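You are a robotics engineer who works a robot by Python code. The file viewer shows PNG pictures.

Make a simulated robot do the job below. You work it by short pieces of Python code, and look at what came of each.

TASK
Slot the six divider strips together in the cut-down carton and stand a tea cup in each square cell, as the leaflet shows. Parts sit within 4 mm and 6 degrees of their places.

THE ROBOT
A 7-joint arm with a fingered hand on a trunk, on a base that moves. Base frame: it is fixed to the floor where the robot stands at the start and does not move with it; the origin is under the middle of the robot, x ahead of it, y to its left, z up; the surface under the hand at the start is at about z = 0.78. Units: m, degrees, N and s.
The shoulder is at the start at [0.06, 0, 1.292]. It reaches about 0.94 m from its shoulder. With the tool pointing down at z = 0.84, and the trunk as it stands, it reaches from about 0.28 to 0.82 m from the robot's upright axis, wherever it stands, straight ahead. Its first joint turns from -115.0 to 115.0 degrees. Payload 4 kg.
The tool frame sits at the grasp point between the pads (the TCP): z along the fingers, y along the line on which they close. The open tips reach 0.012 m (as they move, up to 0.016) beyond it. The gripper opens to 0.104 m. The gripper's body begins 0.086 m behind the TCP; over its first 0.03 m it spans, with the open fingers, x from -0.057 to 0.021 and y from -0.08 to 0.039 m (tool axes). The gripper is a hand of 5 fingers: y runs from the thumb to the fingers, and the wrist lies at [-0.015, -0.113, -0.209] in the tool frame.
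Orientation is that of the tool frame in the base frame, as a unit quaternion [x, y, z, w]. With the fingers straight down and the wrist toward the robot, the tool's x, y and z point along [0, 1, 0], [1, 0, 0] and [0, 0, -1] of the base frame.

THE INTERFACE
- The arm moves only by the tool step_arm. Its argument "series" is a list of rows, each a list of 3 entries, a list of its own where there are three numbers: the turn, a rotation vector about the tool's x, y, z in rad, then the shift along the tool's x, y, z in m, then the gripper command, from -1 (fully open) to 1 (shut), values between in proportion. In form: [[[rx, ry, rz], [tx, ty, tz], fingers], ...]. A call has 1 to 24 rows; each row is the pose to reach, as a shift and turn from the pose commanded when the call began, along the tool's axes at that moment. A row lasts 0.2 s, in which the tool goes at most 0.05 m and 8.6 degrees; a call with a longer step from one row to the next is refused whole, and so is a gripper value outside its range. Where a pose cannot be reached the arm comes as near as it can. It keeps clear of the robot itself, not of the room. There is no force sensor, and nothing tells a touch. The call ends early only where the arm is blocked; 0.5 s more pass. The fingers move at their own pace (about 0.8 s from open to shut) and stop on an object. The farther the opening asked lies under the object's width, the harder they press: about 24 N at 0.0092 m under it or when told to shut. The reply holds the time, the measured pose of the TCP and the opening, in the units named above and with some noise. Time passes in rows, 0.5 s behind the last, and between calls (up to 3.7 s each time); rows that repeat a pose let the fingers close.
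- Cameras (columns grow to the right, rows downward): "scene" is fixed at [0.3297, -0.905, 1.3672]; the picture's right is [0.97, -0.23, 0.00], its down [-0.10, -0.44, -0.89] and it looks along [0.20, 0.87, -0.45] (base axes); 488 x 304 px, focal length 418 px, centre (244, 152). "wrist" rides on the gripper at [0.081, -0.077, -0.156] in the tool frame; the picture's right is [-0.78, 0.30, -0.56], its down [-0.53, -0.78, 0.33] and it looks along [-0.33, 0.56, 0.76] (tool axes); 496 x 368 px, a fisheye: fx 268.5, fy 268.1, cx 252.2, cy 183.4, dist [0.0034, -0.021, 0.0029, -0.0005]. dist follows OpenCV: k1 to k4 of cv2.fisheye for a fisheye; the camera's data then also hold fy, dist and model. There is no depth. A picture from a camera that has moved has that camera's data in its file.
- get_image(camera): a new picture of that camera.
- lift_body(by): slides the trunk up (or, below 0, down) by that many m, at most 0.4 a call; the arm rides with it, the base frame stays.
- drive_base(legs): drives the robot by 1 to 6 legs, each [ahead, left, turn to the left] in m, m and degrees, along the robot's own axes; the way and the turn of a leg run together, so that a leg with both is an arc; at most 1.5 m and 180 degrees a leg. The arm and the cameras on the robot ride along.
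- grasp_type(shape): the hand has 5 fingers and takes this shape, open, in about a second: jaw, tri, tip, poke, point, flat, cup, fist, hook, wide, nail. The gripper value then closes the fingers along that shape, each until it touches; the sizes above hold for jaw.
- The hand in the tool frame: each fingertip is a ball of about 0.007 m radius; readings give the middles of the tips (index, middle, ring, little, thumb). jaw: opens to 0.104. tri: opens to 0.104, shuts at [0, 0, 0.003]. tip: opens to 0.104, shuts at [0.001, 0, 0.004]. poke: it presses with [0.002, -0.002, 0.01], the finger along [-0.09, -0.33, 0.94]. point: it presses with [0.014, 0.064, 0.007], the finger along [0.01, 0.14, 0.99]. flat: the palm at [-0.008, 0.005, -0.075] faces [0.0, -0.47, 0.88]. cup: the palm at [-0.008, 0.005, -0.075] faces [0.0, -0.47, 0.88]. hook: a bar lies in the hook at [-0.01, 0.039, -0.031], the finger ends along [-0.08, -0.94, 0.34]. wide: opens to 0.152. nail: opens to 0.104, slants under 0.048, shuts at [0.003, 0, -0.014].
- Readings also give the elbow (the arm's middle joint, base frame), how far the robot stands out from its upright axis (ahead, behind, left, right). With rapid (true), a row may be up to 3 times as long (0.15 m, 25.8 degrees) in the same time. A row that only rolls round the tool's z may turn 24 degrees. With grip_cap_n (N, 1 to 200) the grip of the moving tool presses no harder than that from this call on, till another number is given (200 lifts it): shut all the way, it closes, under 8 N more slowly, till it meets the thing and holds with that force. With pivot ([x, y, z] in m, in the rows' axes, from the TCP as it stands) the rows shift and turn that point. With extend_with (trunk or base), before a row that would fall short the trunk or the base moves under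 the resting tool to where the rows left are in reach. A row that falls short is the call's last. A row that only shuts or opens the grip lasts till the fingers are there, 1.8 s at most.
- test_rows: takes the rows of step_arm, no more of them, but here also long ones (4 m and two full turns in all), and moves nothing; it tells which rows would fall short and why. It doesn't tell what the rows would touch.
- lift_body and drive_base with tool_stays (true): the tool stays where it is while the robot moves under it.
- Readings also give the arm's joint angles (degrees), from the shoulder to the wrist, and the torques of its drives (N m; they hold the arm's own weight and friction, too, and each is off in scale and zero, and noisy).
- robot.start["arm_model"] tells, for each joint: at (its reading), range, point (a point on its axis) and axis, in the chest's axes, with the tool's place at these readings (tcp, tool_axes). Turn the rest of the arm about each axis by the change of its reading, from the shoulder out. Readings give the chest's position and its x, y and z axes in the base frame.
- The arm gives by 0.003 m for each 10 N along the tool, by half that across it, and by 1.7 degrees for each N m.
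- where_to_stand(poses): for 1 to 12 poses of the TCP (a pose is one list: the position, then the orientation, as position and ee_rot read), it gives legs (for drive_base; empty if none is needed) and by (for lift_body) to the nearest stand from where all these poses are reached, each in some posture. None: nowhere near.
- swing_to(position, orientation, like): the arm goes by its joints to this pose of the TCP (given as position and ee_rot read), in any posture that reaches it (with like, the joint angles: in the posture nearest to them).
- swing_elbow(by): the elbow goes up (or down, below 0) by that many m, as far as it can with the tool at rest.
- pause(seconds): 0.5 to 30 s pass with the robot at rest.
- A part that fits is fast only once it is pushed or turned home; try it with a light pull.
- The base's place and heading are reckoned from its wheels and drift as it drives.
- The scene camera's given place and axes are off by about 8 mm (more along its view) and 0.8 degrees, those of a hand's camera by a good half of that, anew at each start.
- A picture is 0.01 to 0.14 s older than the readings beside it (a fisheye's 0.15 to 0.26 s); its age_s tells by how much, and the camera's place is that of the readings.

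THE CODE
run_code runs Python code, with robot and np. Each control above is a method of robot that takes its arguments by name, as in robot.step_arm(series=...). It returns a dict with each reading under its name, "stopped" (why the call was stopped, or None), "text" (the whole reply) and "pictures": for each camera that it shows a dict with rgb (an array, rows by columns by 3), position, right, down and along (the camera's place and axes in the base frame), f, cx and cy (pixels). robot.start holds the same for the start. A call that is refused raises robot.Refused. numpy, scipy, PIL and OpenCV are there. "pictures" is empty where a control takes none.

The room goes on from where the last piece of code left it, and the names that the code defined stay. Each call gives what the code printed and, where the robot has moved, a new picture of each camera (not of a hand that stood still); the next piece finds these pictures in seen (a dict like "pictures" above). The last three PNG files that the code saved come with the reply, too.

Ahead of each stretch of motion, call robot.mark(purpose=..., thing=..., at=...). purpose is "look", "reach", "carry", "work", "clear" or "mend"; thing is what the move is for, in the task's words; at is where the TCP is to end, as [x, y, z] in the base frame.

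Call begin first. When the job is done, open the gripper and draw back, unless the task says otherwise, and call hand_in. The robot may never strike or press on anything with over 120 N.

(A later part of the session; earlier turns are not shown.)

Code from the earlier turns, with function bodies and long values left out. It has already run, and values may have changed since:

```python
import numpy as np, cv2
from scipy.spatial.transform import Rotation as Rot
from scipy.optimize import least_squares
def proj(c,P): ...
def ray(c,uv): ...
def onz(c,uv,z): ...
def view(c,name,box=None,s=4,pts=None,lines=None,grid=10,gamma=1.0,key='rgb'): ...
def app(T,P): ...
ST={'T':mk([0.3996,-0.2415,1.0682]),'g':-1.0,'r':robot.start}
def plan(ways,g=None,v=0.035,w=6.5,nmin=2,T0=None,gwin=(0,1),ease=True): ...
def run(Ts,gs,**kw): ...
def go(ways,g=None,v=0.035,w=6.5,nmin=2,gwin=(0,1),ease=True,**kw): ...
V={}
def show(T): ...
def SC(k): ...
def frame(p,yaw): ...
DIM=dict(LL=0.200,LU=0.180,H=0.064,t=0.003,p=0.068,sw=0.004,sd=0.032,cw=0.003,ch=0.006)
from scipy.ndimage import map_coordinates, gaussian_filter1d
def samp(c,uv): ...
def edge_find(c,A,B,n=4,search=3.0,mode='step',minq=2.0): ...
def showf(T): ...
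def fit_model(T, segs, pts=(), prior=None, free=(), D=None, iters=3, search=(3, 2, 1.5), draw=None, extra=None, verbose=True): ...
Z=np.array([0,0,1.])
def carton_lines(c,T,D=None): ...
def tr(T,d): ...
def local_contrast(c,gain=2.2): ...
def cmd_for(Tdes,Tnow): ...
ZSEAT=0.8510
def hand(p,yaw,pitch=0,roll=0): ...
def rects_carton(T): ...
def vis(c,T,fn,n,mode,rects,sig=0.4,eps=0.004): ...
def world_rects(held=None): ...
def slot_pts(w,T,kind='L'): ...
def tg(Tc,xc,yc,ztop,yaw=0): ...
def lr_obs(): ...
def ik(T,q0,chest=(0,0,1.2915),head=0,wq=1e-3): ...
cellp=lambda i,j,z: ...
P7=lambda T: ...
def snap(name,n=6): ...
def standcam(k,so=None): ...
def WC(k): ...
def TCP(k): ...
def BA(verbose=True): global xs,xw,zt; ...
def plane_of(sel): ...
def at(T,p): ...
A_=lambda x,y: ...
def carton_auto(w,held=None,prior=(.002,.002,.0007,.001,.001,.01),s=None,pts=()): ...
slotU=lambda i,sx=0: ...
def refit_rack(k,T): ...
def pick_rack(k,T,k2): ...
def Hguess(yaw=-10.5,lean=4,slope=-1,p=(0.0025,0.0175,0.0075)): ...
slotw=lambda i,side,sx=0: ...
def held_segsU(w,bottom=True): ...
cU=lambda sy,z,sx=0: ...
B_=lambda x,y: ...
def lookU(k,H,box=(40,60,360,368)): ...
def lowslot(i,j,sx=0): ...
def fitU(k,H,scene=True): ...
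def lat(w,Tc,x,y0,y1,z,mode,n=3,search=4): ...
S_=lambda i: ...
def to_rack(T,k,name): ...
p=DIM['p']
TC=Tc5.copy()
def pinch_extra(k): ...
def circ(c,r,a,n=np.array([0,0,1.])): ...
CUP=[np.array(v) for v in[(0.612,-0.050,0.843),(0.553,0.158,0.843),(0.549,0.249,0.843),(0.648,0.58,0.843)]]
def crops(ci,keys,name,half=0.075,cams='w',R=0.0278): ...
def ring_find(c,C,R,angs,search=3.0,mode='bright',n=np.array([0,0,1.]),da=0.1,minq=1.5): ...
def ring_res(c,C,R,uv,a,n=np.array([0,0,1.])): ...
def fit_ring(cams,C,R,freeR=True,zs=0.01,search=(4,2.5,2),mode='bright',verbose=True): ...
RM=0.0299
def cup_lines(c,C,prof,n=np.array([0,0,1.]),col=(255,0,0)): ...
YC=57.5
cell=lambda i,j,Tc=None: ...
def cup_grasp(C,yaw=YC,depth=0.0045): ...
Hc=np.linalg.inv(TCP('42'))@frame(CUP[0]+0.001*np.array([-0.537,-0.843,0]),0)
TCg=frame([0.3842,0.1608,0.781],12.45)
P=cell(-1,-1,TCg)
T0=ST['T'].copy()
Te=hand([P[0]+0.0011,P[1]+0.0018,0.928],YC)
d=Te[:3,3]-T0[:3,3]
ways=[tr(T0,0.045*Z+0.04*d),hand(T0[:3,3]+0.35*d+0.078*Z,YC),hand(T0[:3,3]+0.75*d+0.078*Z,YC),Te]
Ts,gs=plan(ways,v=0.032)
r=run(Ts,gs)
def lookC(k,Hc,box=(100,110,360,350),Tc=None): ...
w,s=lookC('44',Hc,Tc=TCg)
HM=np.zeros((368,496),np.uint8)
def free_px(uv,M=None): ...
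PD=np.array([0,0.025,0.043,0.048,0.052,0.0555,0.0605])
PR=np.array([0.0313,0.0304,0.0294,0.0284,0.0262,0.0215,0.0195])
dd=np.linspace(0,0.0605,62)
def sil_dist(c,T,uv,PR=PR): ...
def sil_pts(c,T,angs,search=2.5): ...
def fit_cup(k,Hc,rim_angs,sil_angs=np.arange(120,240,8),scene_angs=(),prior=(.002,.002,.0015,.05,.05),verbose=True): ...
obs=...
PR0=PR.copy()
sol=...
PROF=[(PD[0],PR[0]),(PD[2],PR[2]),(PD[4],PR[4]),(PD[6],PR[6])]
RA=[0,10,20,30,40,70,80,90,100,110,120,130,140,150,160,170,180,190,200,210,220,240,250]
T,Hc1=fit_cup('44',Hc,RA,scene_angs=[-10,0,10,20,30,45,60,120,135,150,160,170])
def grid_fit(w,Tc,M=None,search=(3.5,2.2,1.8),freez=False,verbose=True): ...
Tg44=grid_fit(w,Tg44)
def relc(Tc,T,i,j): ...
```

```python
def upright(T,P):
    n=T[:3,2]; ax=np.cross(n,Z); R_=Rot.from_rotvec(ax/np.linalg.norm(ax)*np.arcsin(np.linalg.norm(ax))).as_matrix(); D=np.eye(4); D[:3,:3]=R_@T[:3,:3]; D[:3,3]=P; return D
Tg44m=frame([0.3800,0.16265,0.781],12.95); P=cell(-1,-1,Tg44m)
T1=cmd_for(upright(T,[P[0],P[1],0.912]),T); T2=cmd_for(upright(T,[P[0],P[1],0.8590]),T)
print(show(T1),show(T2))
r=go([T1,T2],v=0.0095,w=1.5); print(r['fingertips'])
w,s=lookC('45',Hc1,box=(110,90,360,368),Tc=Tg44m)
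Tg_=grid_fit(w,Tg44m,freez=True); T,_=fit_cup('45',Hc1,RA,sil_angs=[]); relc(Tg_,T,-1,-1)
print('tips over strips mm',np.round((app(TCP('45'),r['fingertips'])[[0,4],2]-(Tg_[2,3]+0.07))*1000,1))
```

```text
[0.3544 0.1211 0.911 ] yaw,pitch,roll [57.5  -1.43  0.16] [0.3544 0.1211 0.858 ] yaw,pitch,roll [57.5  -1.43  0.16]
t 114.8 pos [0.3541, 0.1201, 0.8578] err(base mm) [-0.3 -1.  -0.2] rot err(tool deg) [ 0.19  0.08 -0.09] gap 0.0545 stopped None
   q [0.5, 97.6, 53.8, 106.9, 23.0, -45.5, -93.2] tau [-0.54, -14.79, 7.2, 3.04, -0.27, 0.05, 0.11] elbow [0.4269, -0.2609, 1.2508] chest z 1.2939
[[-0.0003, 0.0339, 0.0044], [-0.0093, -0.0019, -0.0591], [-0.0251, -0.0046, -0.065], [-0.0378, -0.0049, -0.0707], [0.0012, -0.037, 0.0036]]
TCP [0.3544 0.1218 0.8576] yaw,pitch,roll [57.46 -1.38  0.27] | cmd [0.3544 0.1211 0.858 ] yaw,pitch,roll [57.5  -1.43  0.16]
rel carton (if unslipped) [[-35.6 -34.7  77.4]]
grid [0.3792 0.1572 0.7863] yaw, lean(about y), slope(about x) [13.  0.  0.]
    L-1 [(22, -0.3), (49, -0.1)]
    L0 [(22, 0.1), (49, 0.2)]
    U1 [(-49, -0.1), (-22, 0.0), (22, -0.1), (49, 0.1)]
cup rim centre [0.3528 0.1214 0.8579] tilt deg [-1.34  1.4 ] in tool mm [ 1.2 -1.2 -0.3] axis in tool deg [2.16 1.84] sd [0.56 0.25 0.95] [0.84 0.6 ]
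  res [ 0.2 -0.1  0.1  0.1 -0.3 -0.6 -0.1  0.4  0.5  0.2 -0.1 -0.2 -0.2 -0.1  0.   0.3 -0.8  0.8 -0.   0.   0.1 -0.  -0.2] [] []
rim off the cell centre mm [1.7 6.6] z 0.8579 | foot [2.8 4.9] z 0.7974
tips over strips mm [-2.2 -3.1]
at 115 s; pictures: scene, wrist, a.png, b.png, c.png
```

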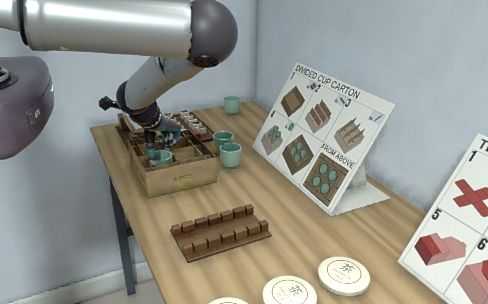

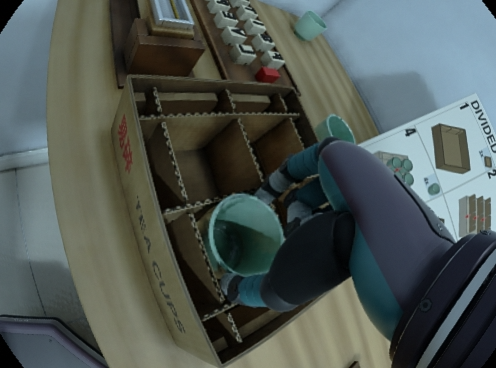

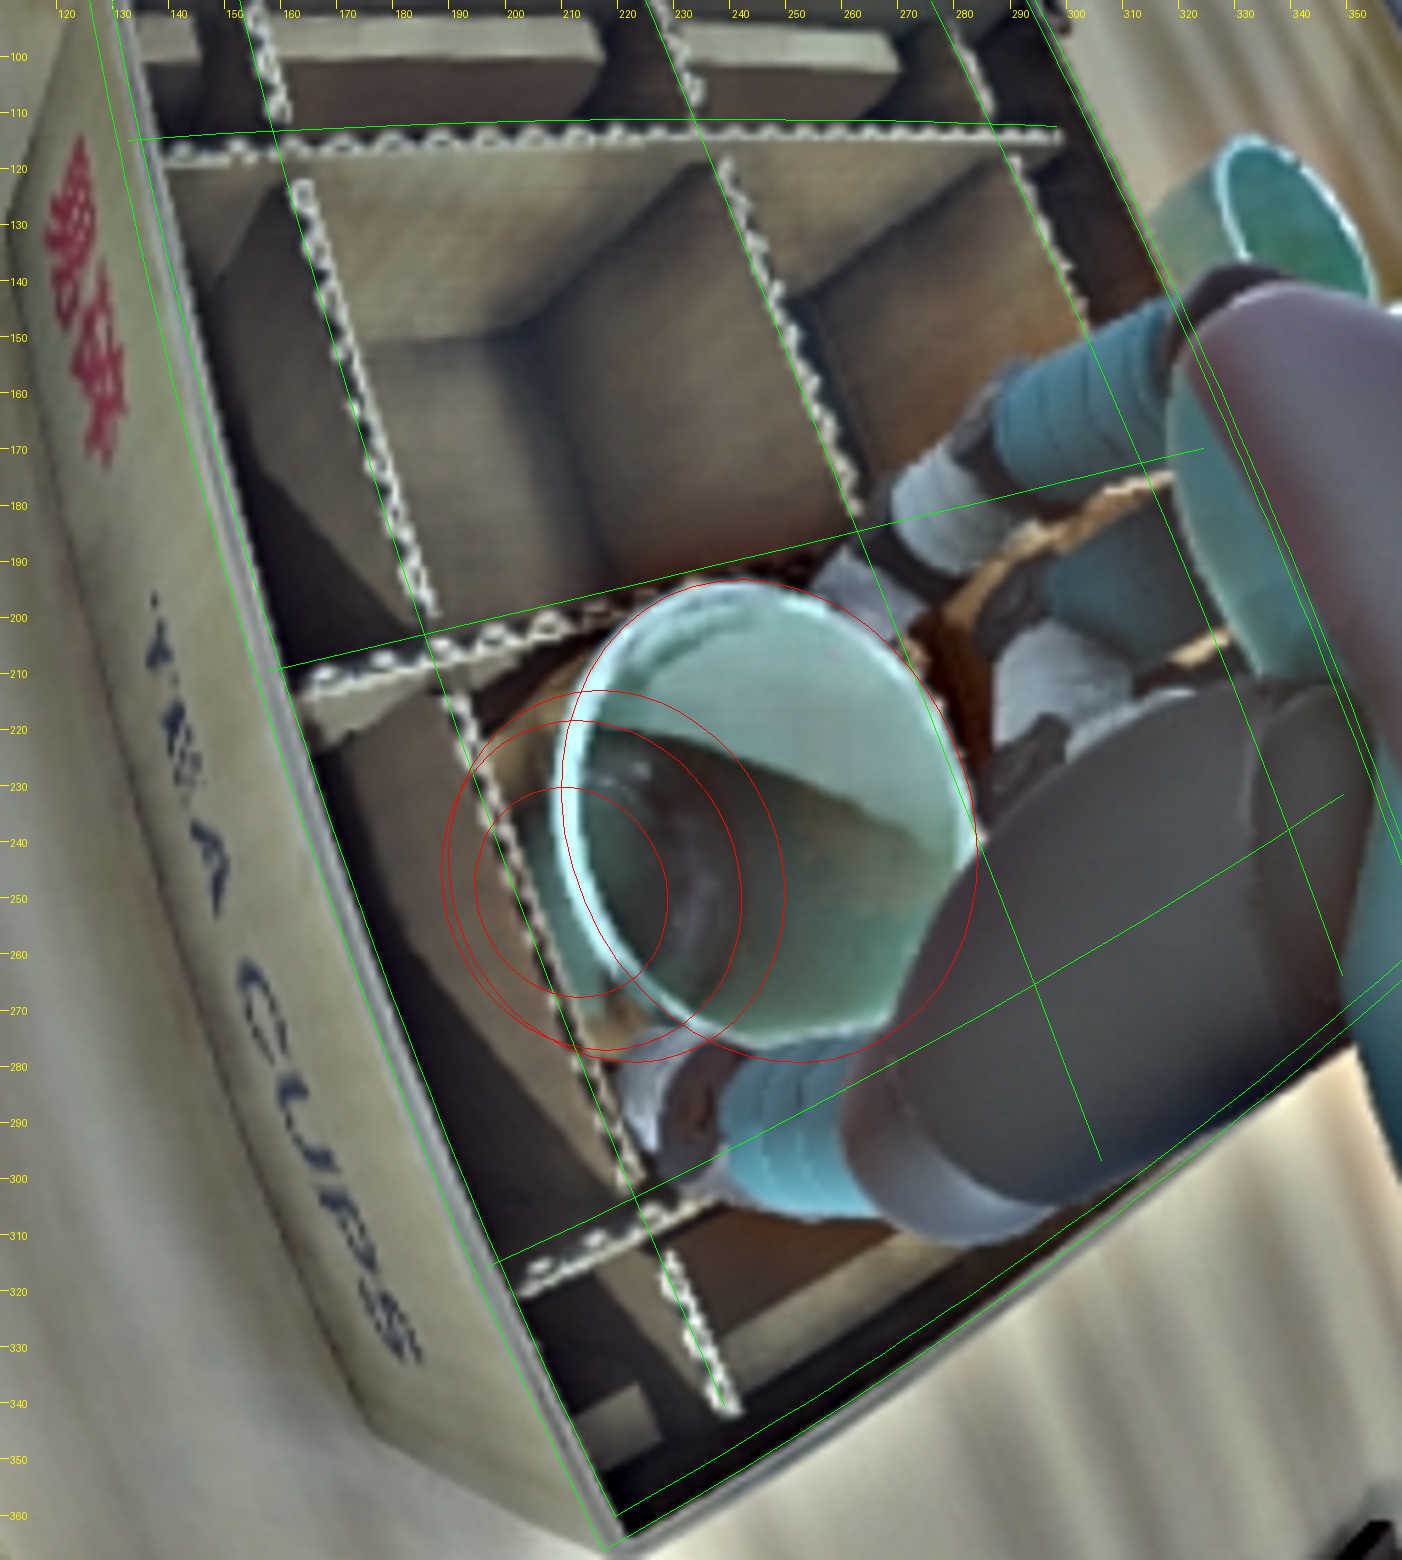

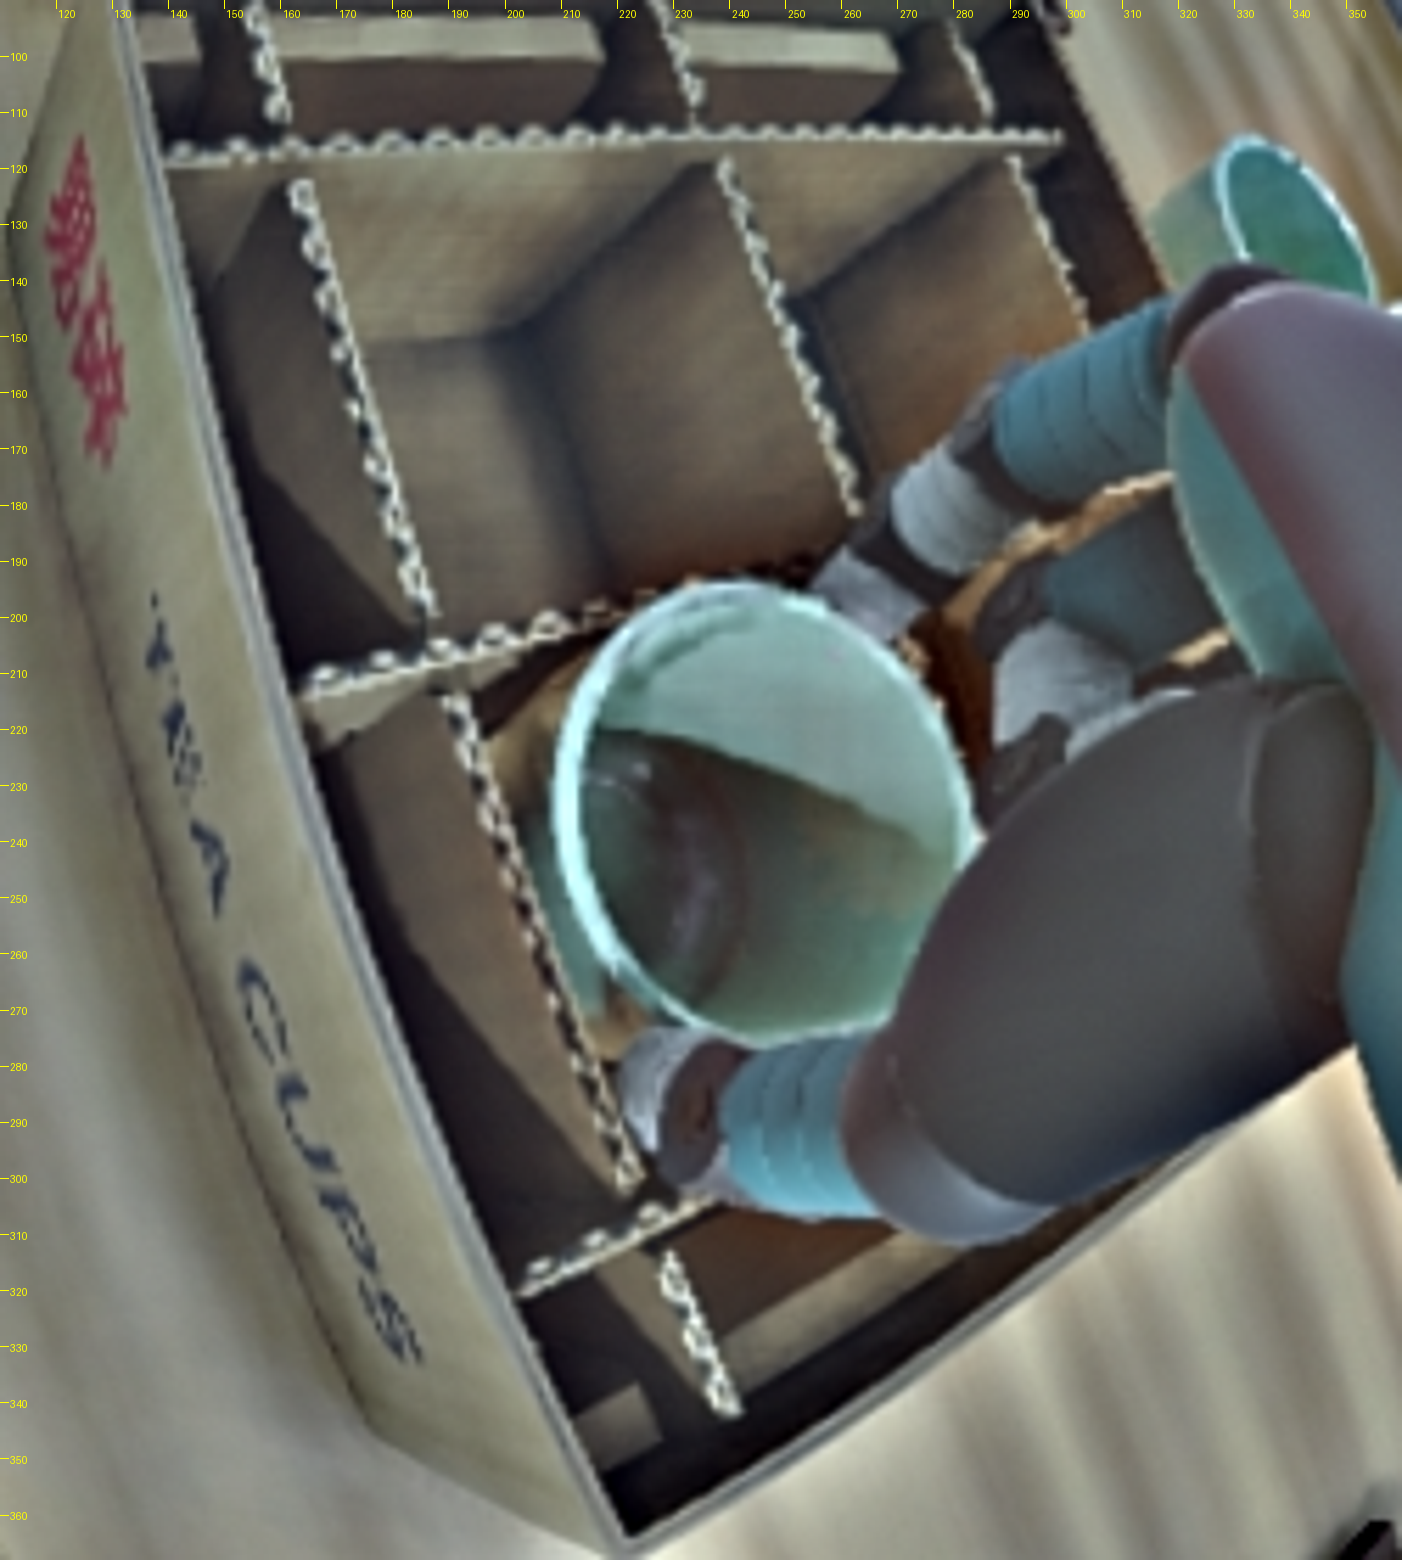

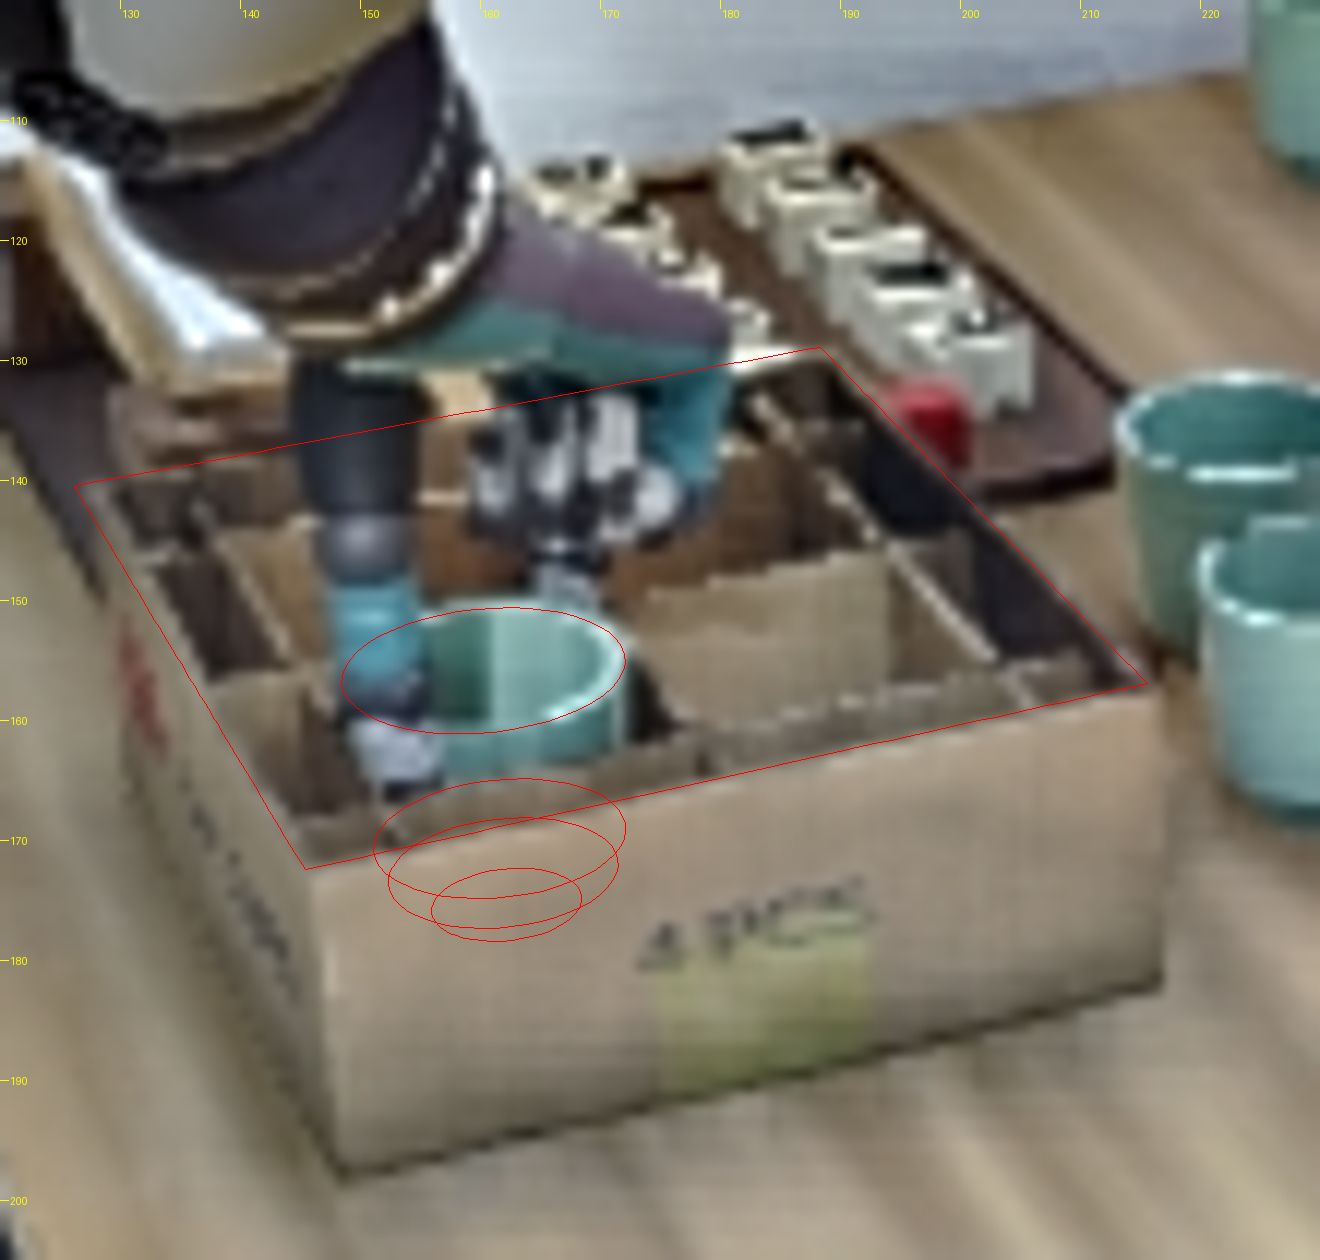

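```python
def cross_fit(w,Tc,pts,zs=.003):
    p=DIM['p']; z=ZSEAT-Tc[2,3]; Tx=lambda x:tr(Tc@frame([x[0],x[1],0],np.degrees(x[2])),x[3]*Z)
    sol=least_squares(lambda x:np.r_[np.ravel([(proj(w,app(Tx(x),[i*p,j*p,z]))[0]-uv)/0.6 for (i,j),uv in pts]),x[3]/zs],np.zeros(4),x_scale=1e-3)
    print('cross fit',showf(Tx(sol.x)),np.round(sol.fun[:-1]*.6,1)); return Tx(sol.x)
pts=[((-1,1),(161.7,116.7)),((0,1),(236.0,114.4)),((1,1),(288.6,114.1)),((-1,0),(189.0,207.3)),((-1,-1),(225.9,307.5))]
Tg45=cross_fit(w,Tg44m,pts)
HM2=np.zeros((368,496),np.uint8)
cv2.fillPoly(HM2,[np.array([(205,235),(210,210),(225,194),(240,189),(252,188),(265,170),(283,148),(315,133),(335,130),(496,130),(496,368),(350,368),(340,285),(285,318),(250,314),(228,303),(219,285),(216,268)])],1)
Tg45=grid_fit(w,Tg45,HM2,search=(2,1.8),freez=True)
T=TCP('45')@Hc1; relc(Tg45,T,-1,-1)
T,_=fit_cup('45',Hc1,RA,sil_angs=[],prior=(.002,.002,.0005,.01,.01)); relc(Tg45,T,-1,-1)
ft=app(np.linalg.inv(Tg45),app(TCP('45'),r['fingertips'])[[0,4]])-[-p/2,-p/2,0.07]; print('tips rel cell',np.round(ft*1000,1))
a=SC('44')['f32']; b=SC('45')['f32']
for nm,bx in[('left corner',(140,185,162,203)),('right corner',(205,170,222,190)),('text',(170,170,196,192))]:
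    A=cv2.cvtColor(a[bx[1]:bx[3],bx[0]:bx[2]].astype(np.float32),cv2.COLOR_RGB2GRAY); B=cv2.cvtColor(b[bx[1]:bx[3],bx[0]:bx[2]].astype(np.float32),cv2.COLOR_RGB2GRAY)
    print(nm,np.round(cv2.findTransformECC(A,B,np.eye(2,3,dtype=np.float32),cv2.MOTION_TRANSLATION)[1][:,2],2))
```

```text
cross fit [0.3818 0.1595 0.7814] yaw, lean(about y), slope(about x) [12.85  0.    0.  ] [-0.5 -0.1  0.2 -0.2  0.1  0.6 -0.2 -0.   0.4 -0.2]
grid [0.3788 0.157  0.7868] yaw, lean(about y), slope(about x) [12.71  0.    0.  ]
    L-1 [(-49, -0.3), (-22, -0.1), (22, -0.0), (49, 0.1)]
    L0 [(49, 0.4)]
    U1 [(-49, -0.3), (-22, -0.1), (22, 0.0), (49, 0.4)]
rim off the cell centre mm [2.4 5.9] z 0.8584 | foot [2.4 5.8] z 0.7979
cup rim centre [0.3525 0.1213 0.8583] tilt deg [-0.75  0.81] in tool mm [ 1.3 -1.4 -0.7] axis in tool deg [1.35 1.66] sd [0.29 0.17 0.47] [0.62 0.45]
  res [ 0.3  0.1  0.1  0.1 -0.3 -0.7 -0.4  0.1  0.2  0.1 -0.1 -0.2 -0.1  0.   0.1  0.4 -0.7  0.8  0.1 -0.   0.  -0.2 -0.4] [] []
rim off the cell centre mm [2.  6.5] z 0.8583 | foot [2.6 5.5] z 0.7978
tips rel cell [[ 28.3  30.3  -2.8]
 [-23.1 -18.5  -3.7]]
left corner [-0.42  0.27]
right corner [-0.76  0.75]
text [-0.56  0.37]
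at 115 s; pictures: none, as the robot has not moved
```

```python
Tg45=cross_fit(w,Tg44m,pts); relc(Tg45,T,-1,-1)
ft=app(np.linalg.inv(Tg45),app(TCP('45'),r['fingertips'])[[0,4]])-[-p/2,-p/2,0.07]; print('tips rel cell',np.round(ft*1000,1))
w4=WC('44'); q=lambda x,y:(100+x/6,110+y/6)
Tq=cross_fit(w4,Tg44m,[((-1,1),q(221,257)),((0,1),q(594,205)),((1,1),q(893,172)),((-1,0),q(335,686)),((-1,-1),q(494,1133))])
relc(Tq,TCP('44')@Hc1,-1,-1)
view(local_contrast(w,1.8),'a.png',(195,255,275,330),18,pts=proj(w,app(TCP('45'),r['fingertips'])[[0,4]]))
view(local_contrast(w4,1.8),'b.png',(195,255,275,330),18,pts=proj(w4,app(TCP('44'),V['44']['r']['fingertips'])[[0,4]]))
```

```text
cross fit [0.3818 0.1595 0.7814] yaw, lean(about y), slope(about x) [12.85  0.    0.  ] [-0.5 -0.1  0.2 -0.2  0.1  0.6 -0.2 -0.   0.4 -0.2]
rim off the cell centre mm [-1.5  4.8] z 0.8583 | foot [-0.9  3.7] z 0.7978
tips rel cell [[ 24.9  28.5   2.6]
 [-26.7 -20.2   1.7]]
cross fit [0.3815 0.162  0.7803] yaw, lean(about y), slope(about x) [13.23  0.    0.  ] [-0.9 -0.2  0.   0.3  0.3  0.5  0.  -0.4  0.4 -0.1]
rim off the cell centre mm [ 2.1 -0.6] z 0.929 | foot [ 1.1 -1.8] z 0.8686
at 115 s; pictures: a.png, b.png
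```

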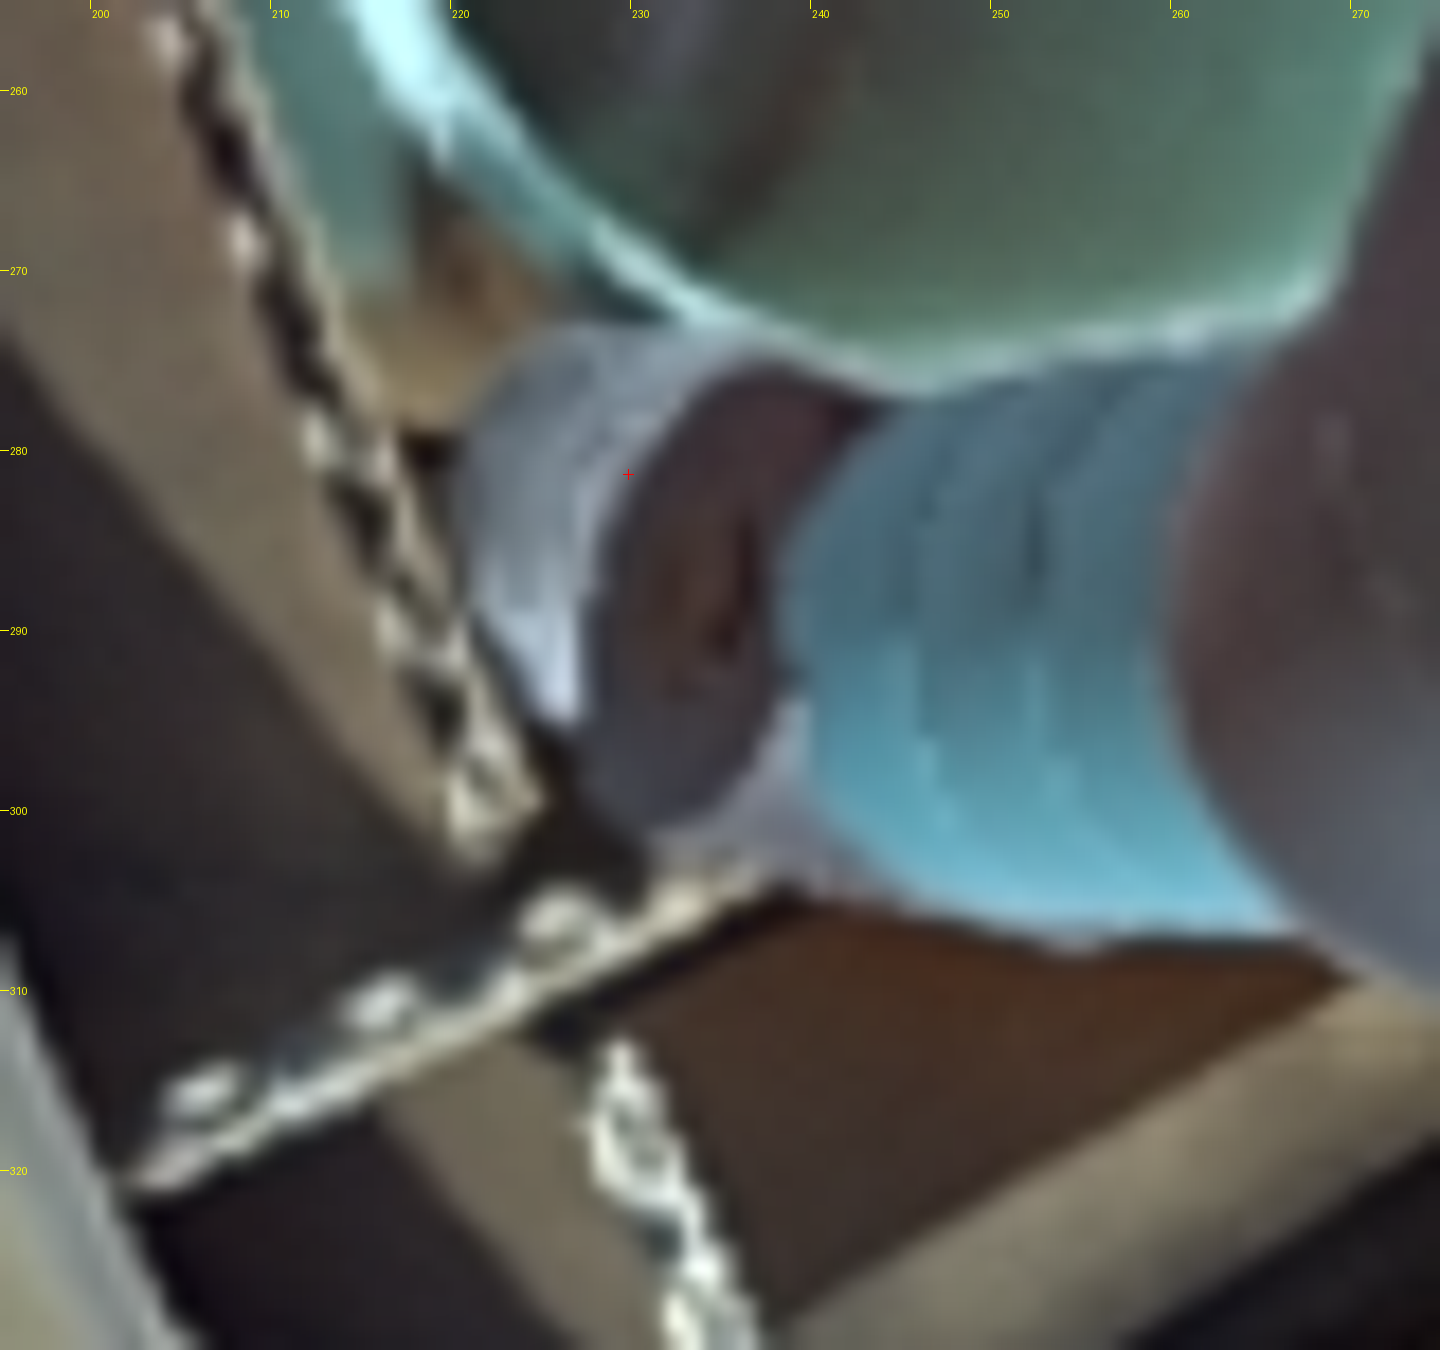

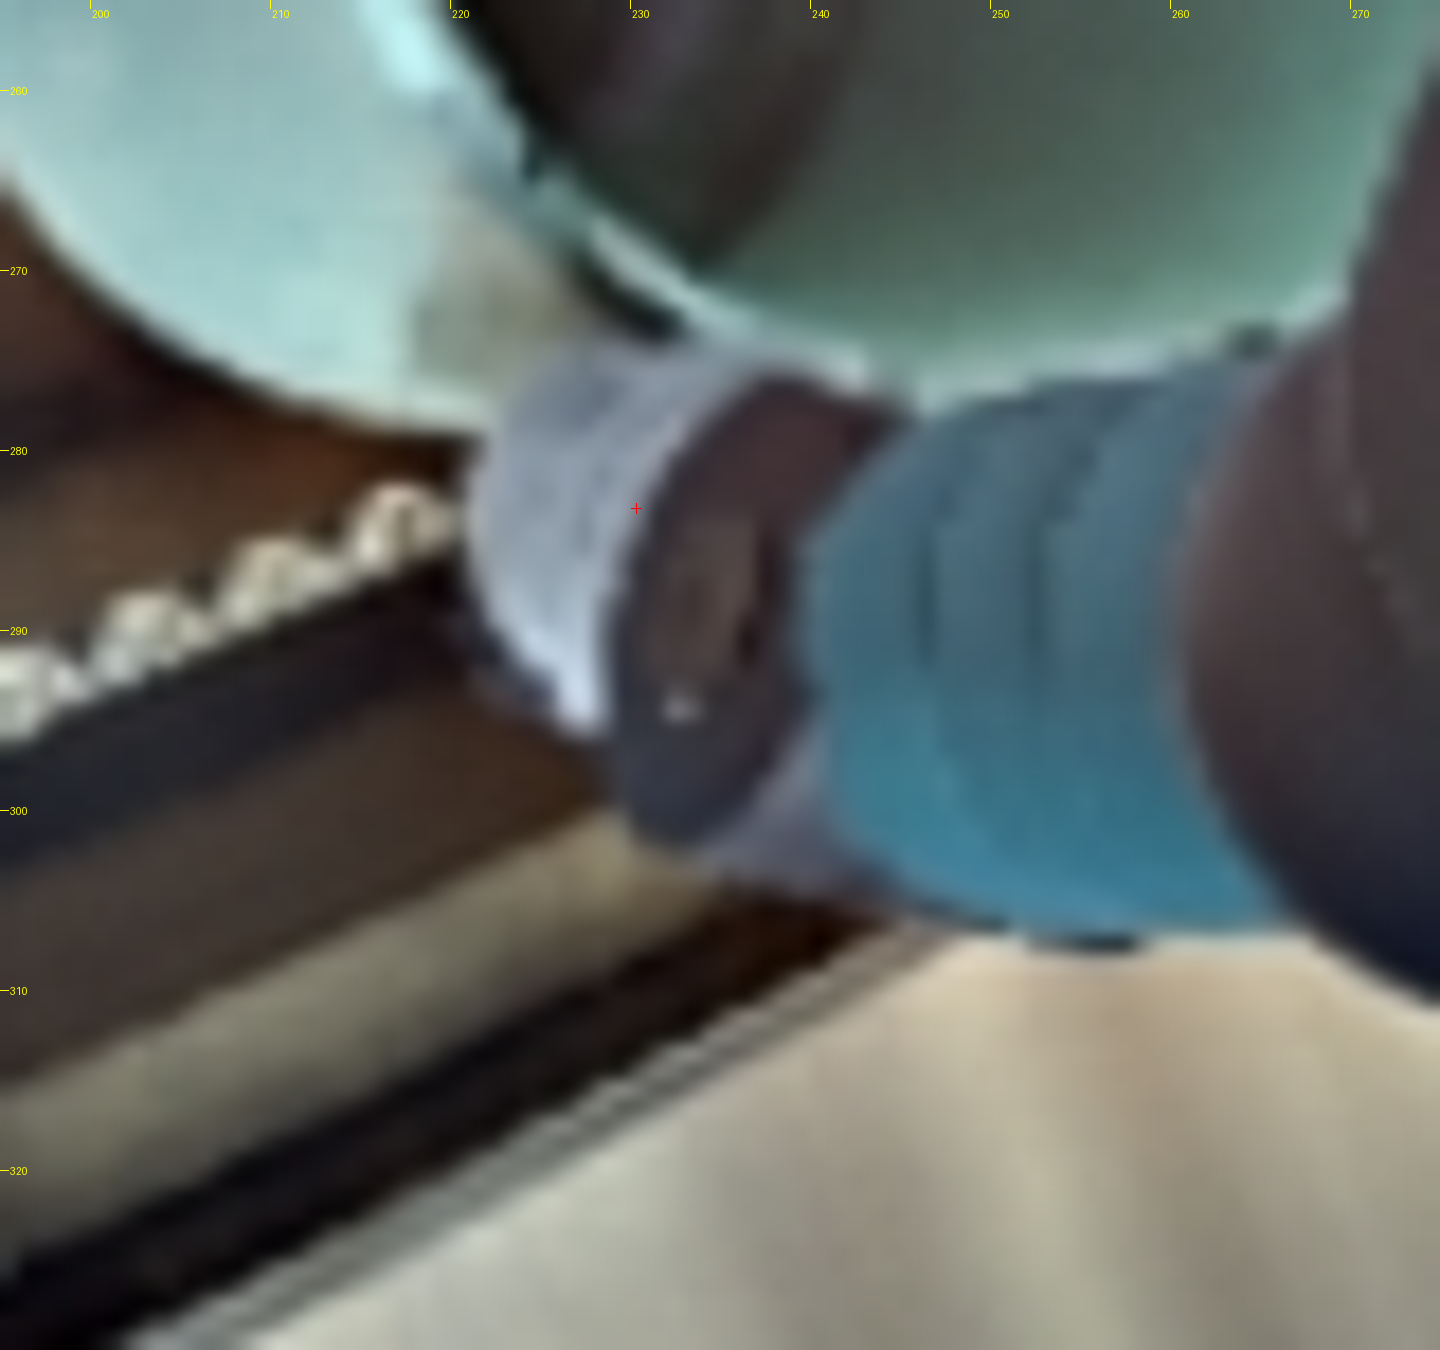

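```python
Ti=np.linalg.inv(Tg45); c0=np.array([-p/2,-p/2,0.07])
f=lambda uv,z:np.round((app(Ti,onz(w,uv,z))[0]-c0)*1000,1).tolist()
zs_=Tg45[2,3]+0.07
print('U0',[f(uv,zs_) for uv in[(167.5,211.8),(178.5,208.8),(198.5,204.2),(207.8,201.7),(216.5,199.2),(233.5,194.3),(252,191.5)]])
print('L-1',[f(uv,zs_) for uv in[(191.3,216),(199.5,240),(207,261),(214.5,282),(222,298.5),(230,317)]])
print('U-1',[f(uv,zs_) for uv in[(206,316.8),(216.5,312),(226.5,307.3),(234,304.5)]])
print('L0',[f(uv,zs_) for uv in[(262,180),(256,165),(273.5,208),(278,218)]])
print('rim outer',[f(uv,0.8583) for uv in[(241,193.5),(225,198.5),(208.8,232),(216,260),(283.5,238),(271,208)]])
print('camera',np.round((app(Ti,w['position'])[0]-c0)*1000,1))
view(local_contrast(w,2.0),'a.png',(180,170,300,260),13,lines=cup_lines(w,T[:3,3],PROF[:1],T[:3,2]))
```

```text
U0 [[-51.2, 36.0, -0.0], [-43.1, 36.2, -0.0], [-27.8, 36.0, -0.0], [-20.2, 36.2, -0.0], [-12.7, 36.4, -0.0], [2.9, 37.0, -0.0], [20.7, 35.6, -0.0]]
L-1 [[-35.9, 29.4, -0.0], [-36.0, 12.7, -0.0], [-36.2, -2.0, -0.0], [-36.6, -16.7, -0.0], [-36.0, -28.8, -0.0], [-35.8, -42.8, -0.0]]
U-1 [[-51.5, -35.3, -0.0], [-43.4, -35.5, -0.0], [-35.4, -35.6, -0.0], [-29.4, -36.3, -0.0]]
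L0 [[35.2, 43.0, -0.0], [35.1, 56.6, -0.0], [35.7, 18.0, -0.0], [36.4, 9.0, -0.0]]
rim outer [[4.4, 34.8, 6.9], [-10.3, 34.1, 6.9], [-31.2, 15.4, 6.9], [-33.3, -3.1, 6.9], [27.6, -7.2, 6.9], [26.8, 18.0, 6.9]]
camera [-113.7    5.3  159.8]
at 115 s; pictures: a.png
```

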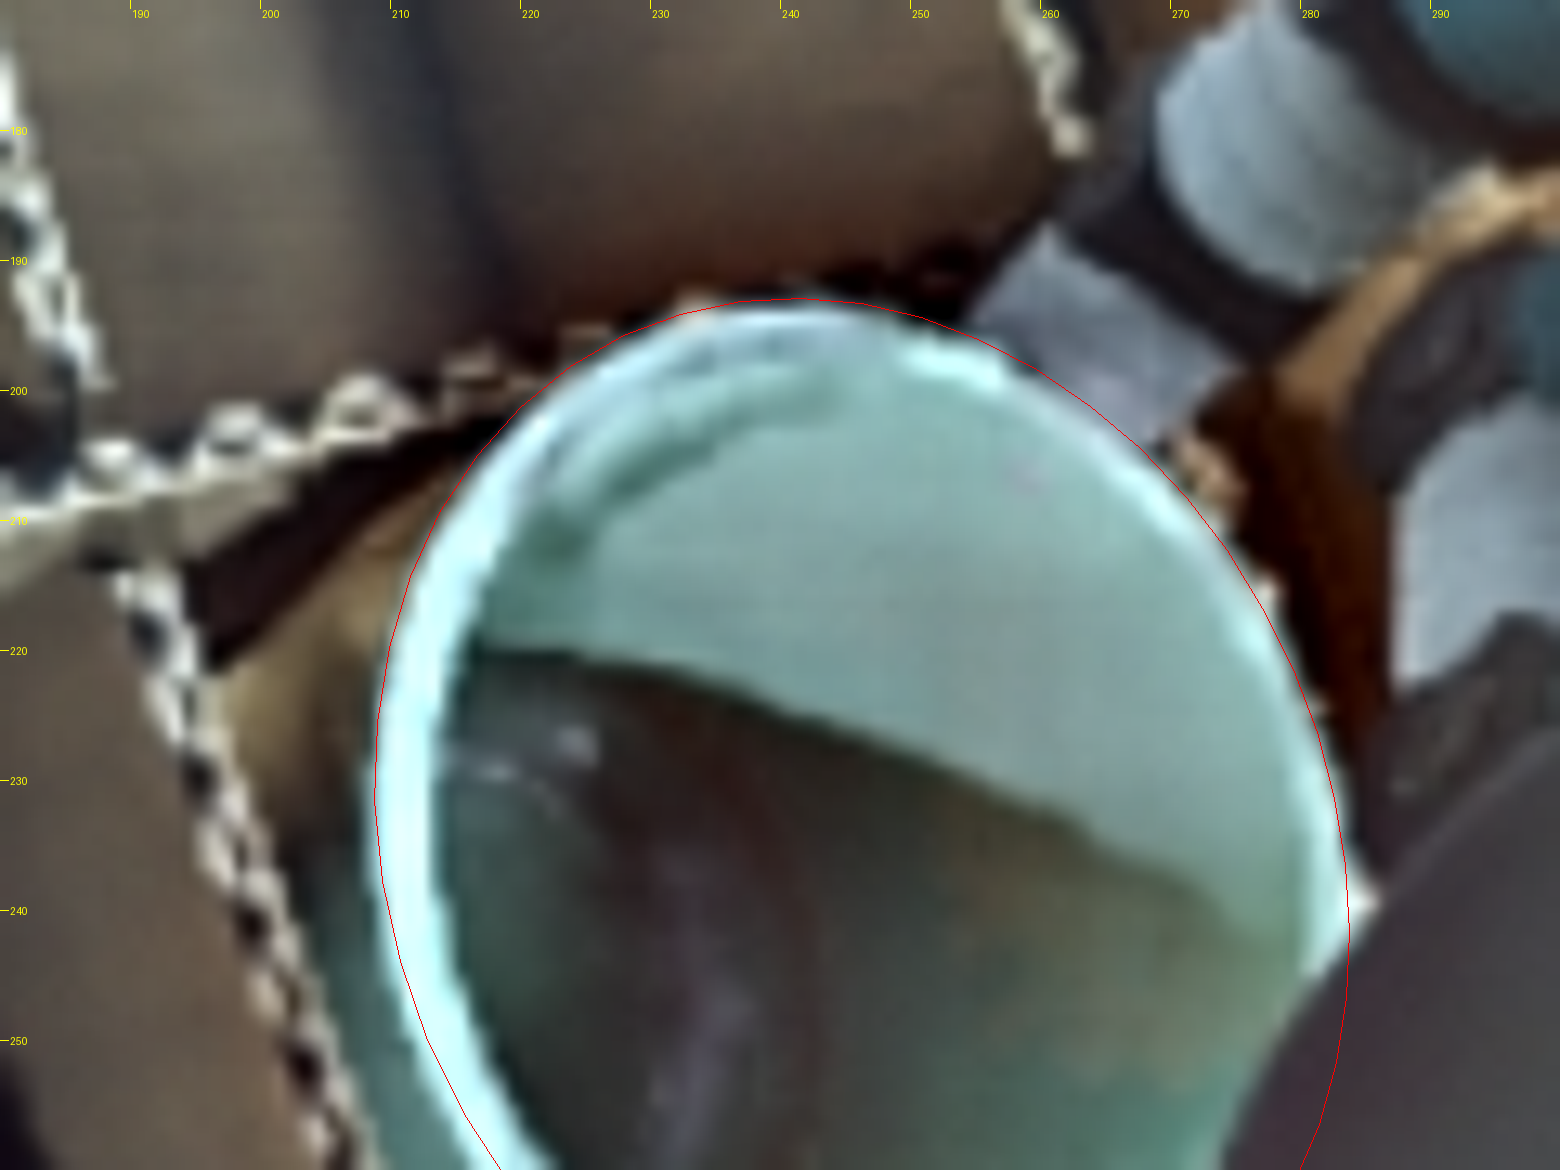

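```python
d=Tg45[:3,:3]@np.array([0.0015,-0.0034,0])
r=go([tr(ST['T'],d)],v=0.002,nmin=2); print(r['fingertips'])
w,s=lookC('46',Hc1,box=(140,100,320,330),Tc=Tg45)
T=TCP('46')@Hc1; relc(Tg45,T,-1,-1)
```

```text
t 115.7 pos [0.3574, 0.1165, 0.8573] err(base mm) [ 0.8 -1.6 -0.7] rot err(tool deg) [ 0.19  0.08 -0.09] gap 0.0548 stopped None
   q [1.1, 97.5, 53.5, 107.2, 22.6, -45.2, -93.1] tau [-0.41, -15.65, 7.53, 2.74, -0.31, 0.03, 0.04] elbow [0.4283, -0.2676, 1.248] chest z 1.2939
[[-0.0003, 0.0339, 0.0044], [-0.0093, -0.0019, -0.0591], [-0.0251, -0.0046, -0.065], [-0.0378, -0.0049, -0.0707], [0.0012, -0.037, 0.0036]]
TCP [0.3566 0.1184 0.8574] yaw,pitch,roll [57.46 -1.4   0.3 ] | cmd [0.3566 0.1181 0.858 ] yaw,pitch,roll [57.5  -1.43  0.16]
rel carton (if unslipped) [[-35.2 -35.2  76.8]]
rim off the cell centre mm [0.3 0.4] z 0.8582 | foot [0.3 0.2] z 0.7977
at 116 s; pictures: scene, wrist, a.png, b.png, c.png
```

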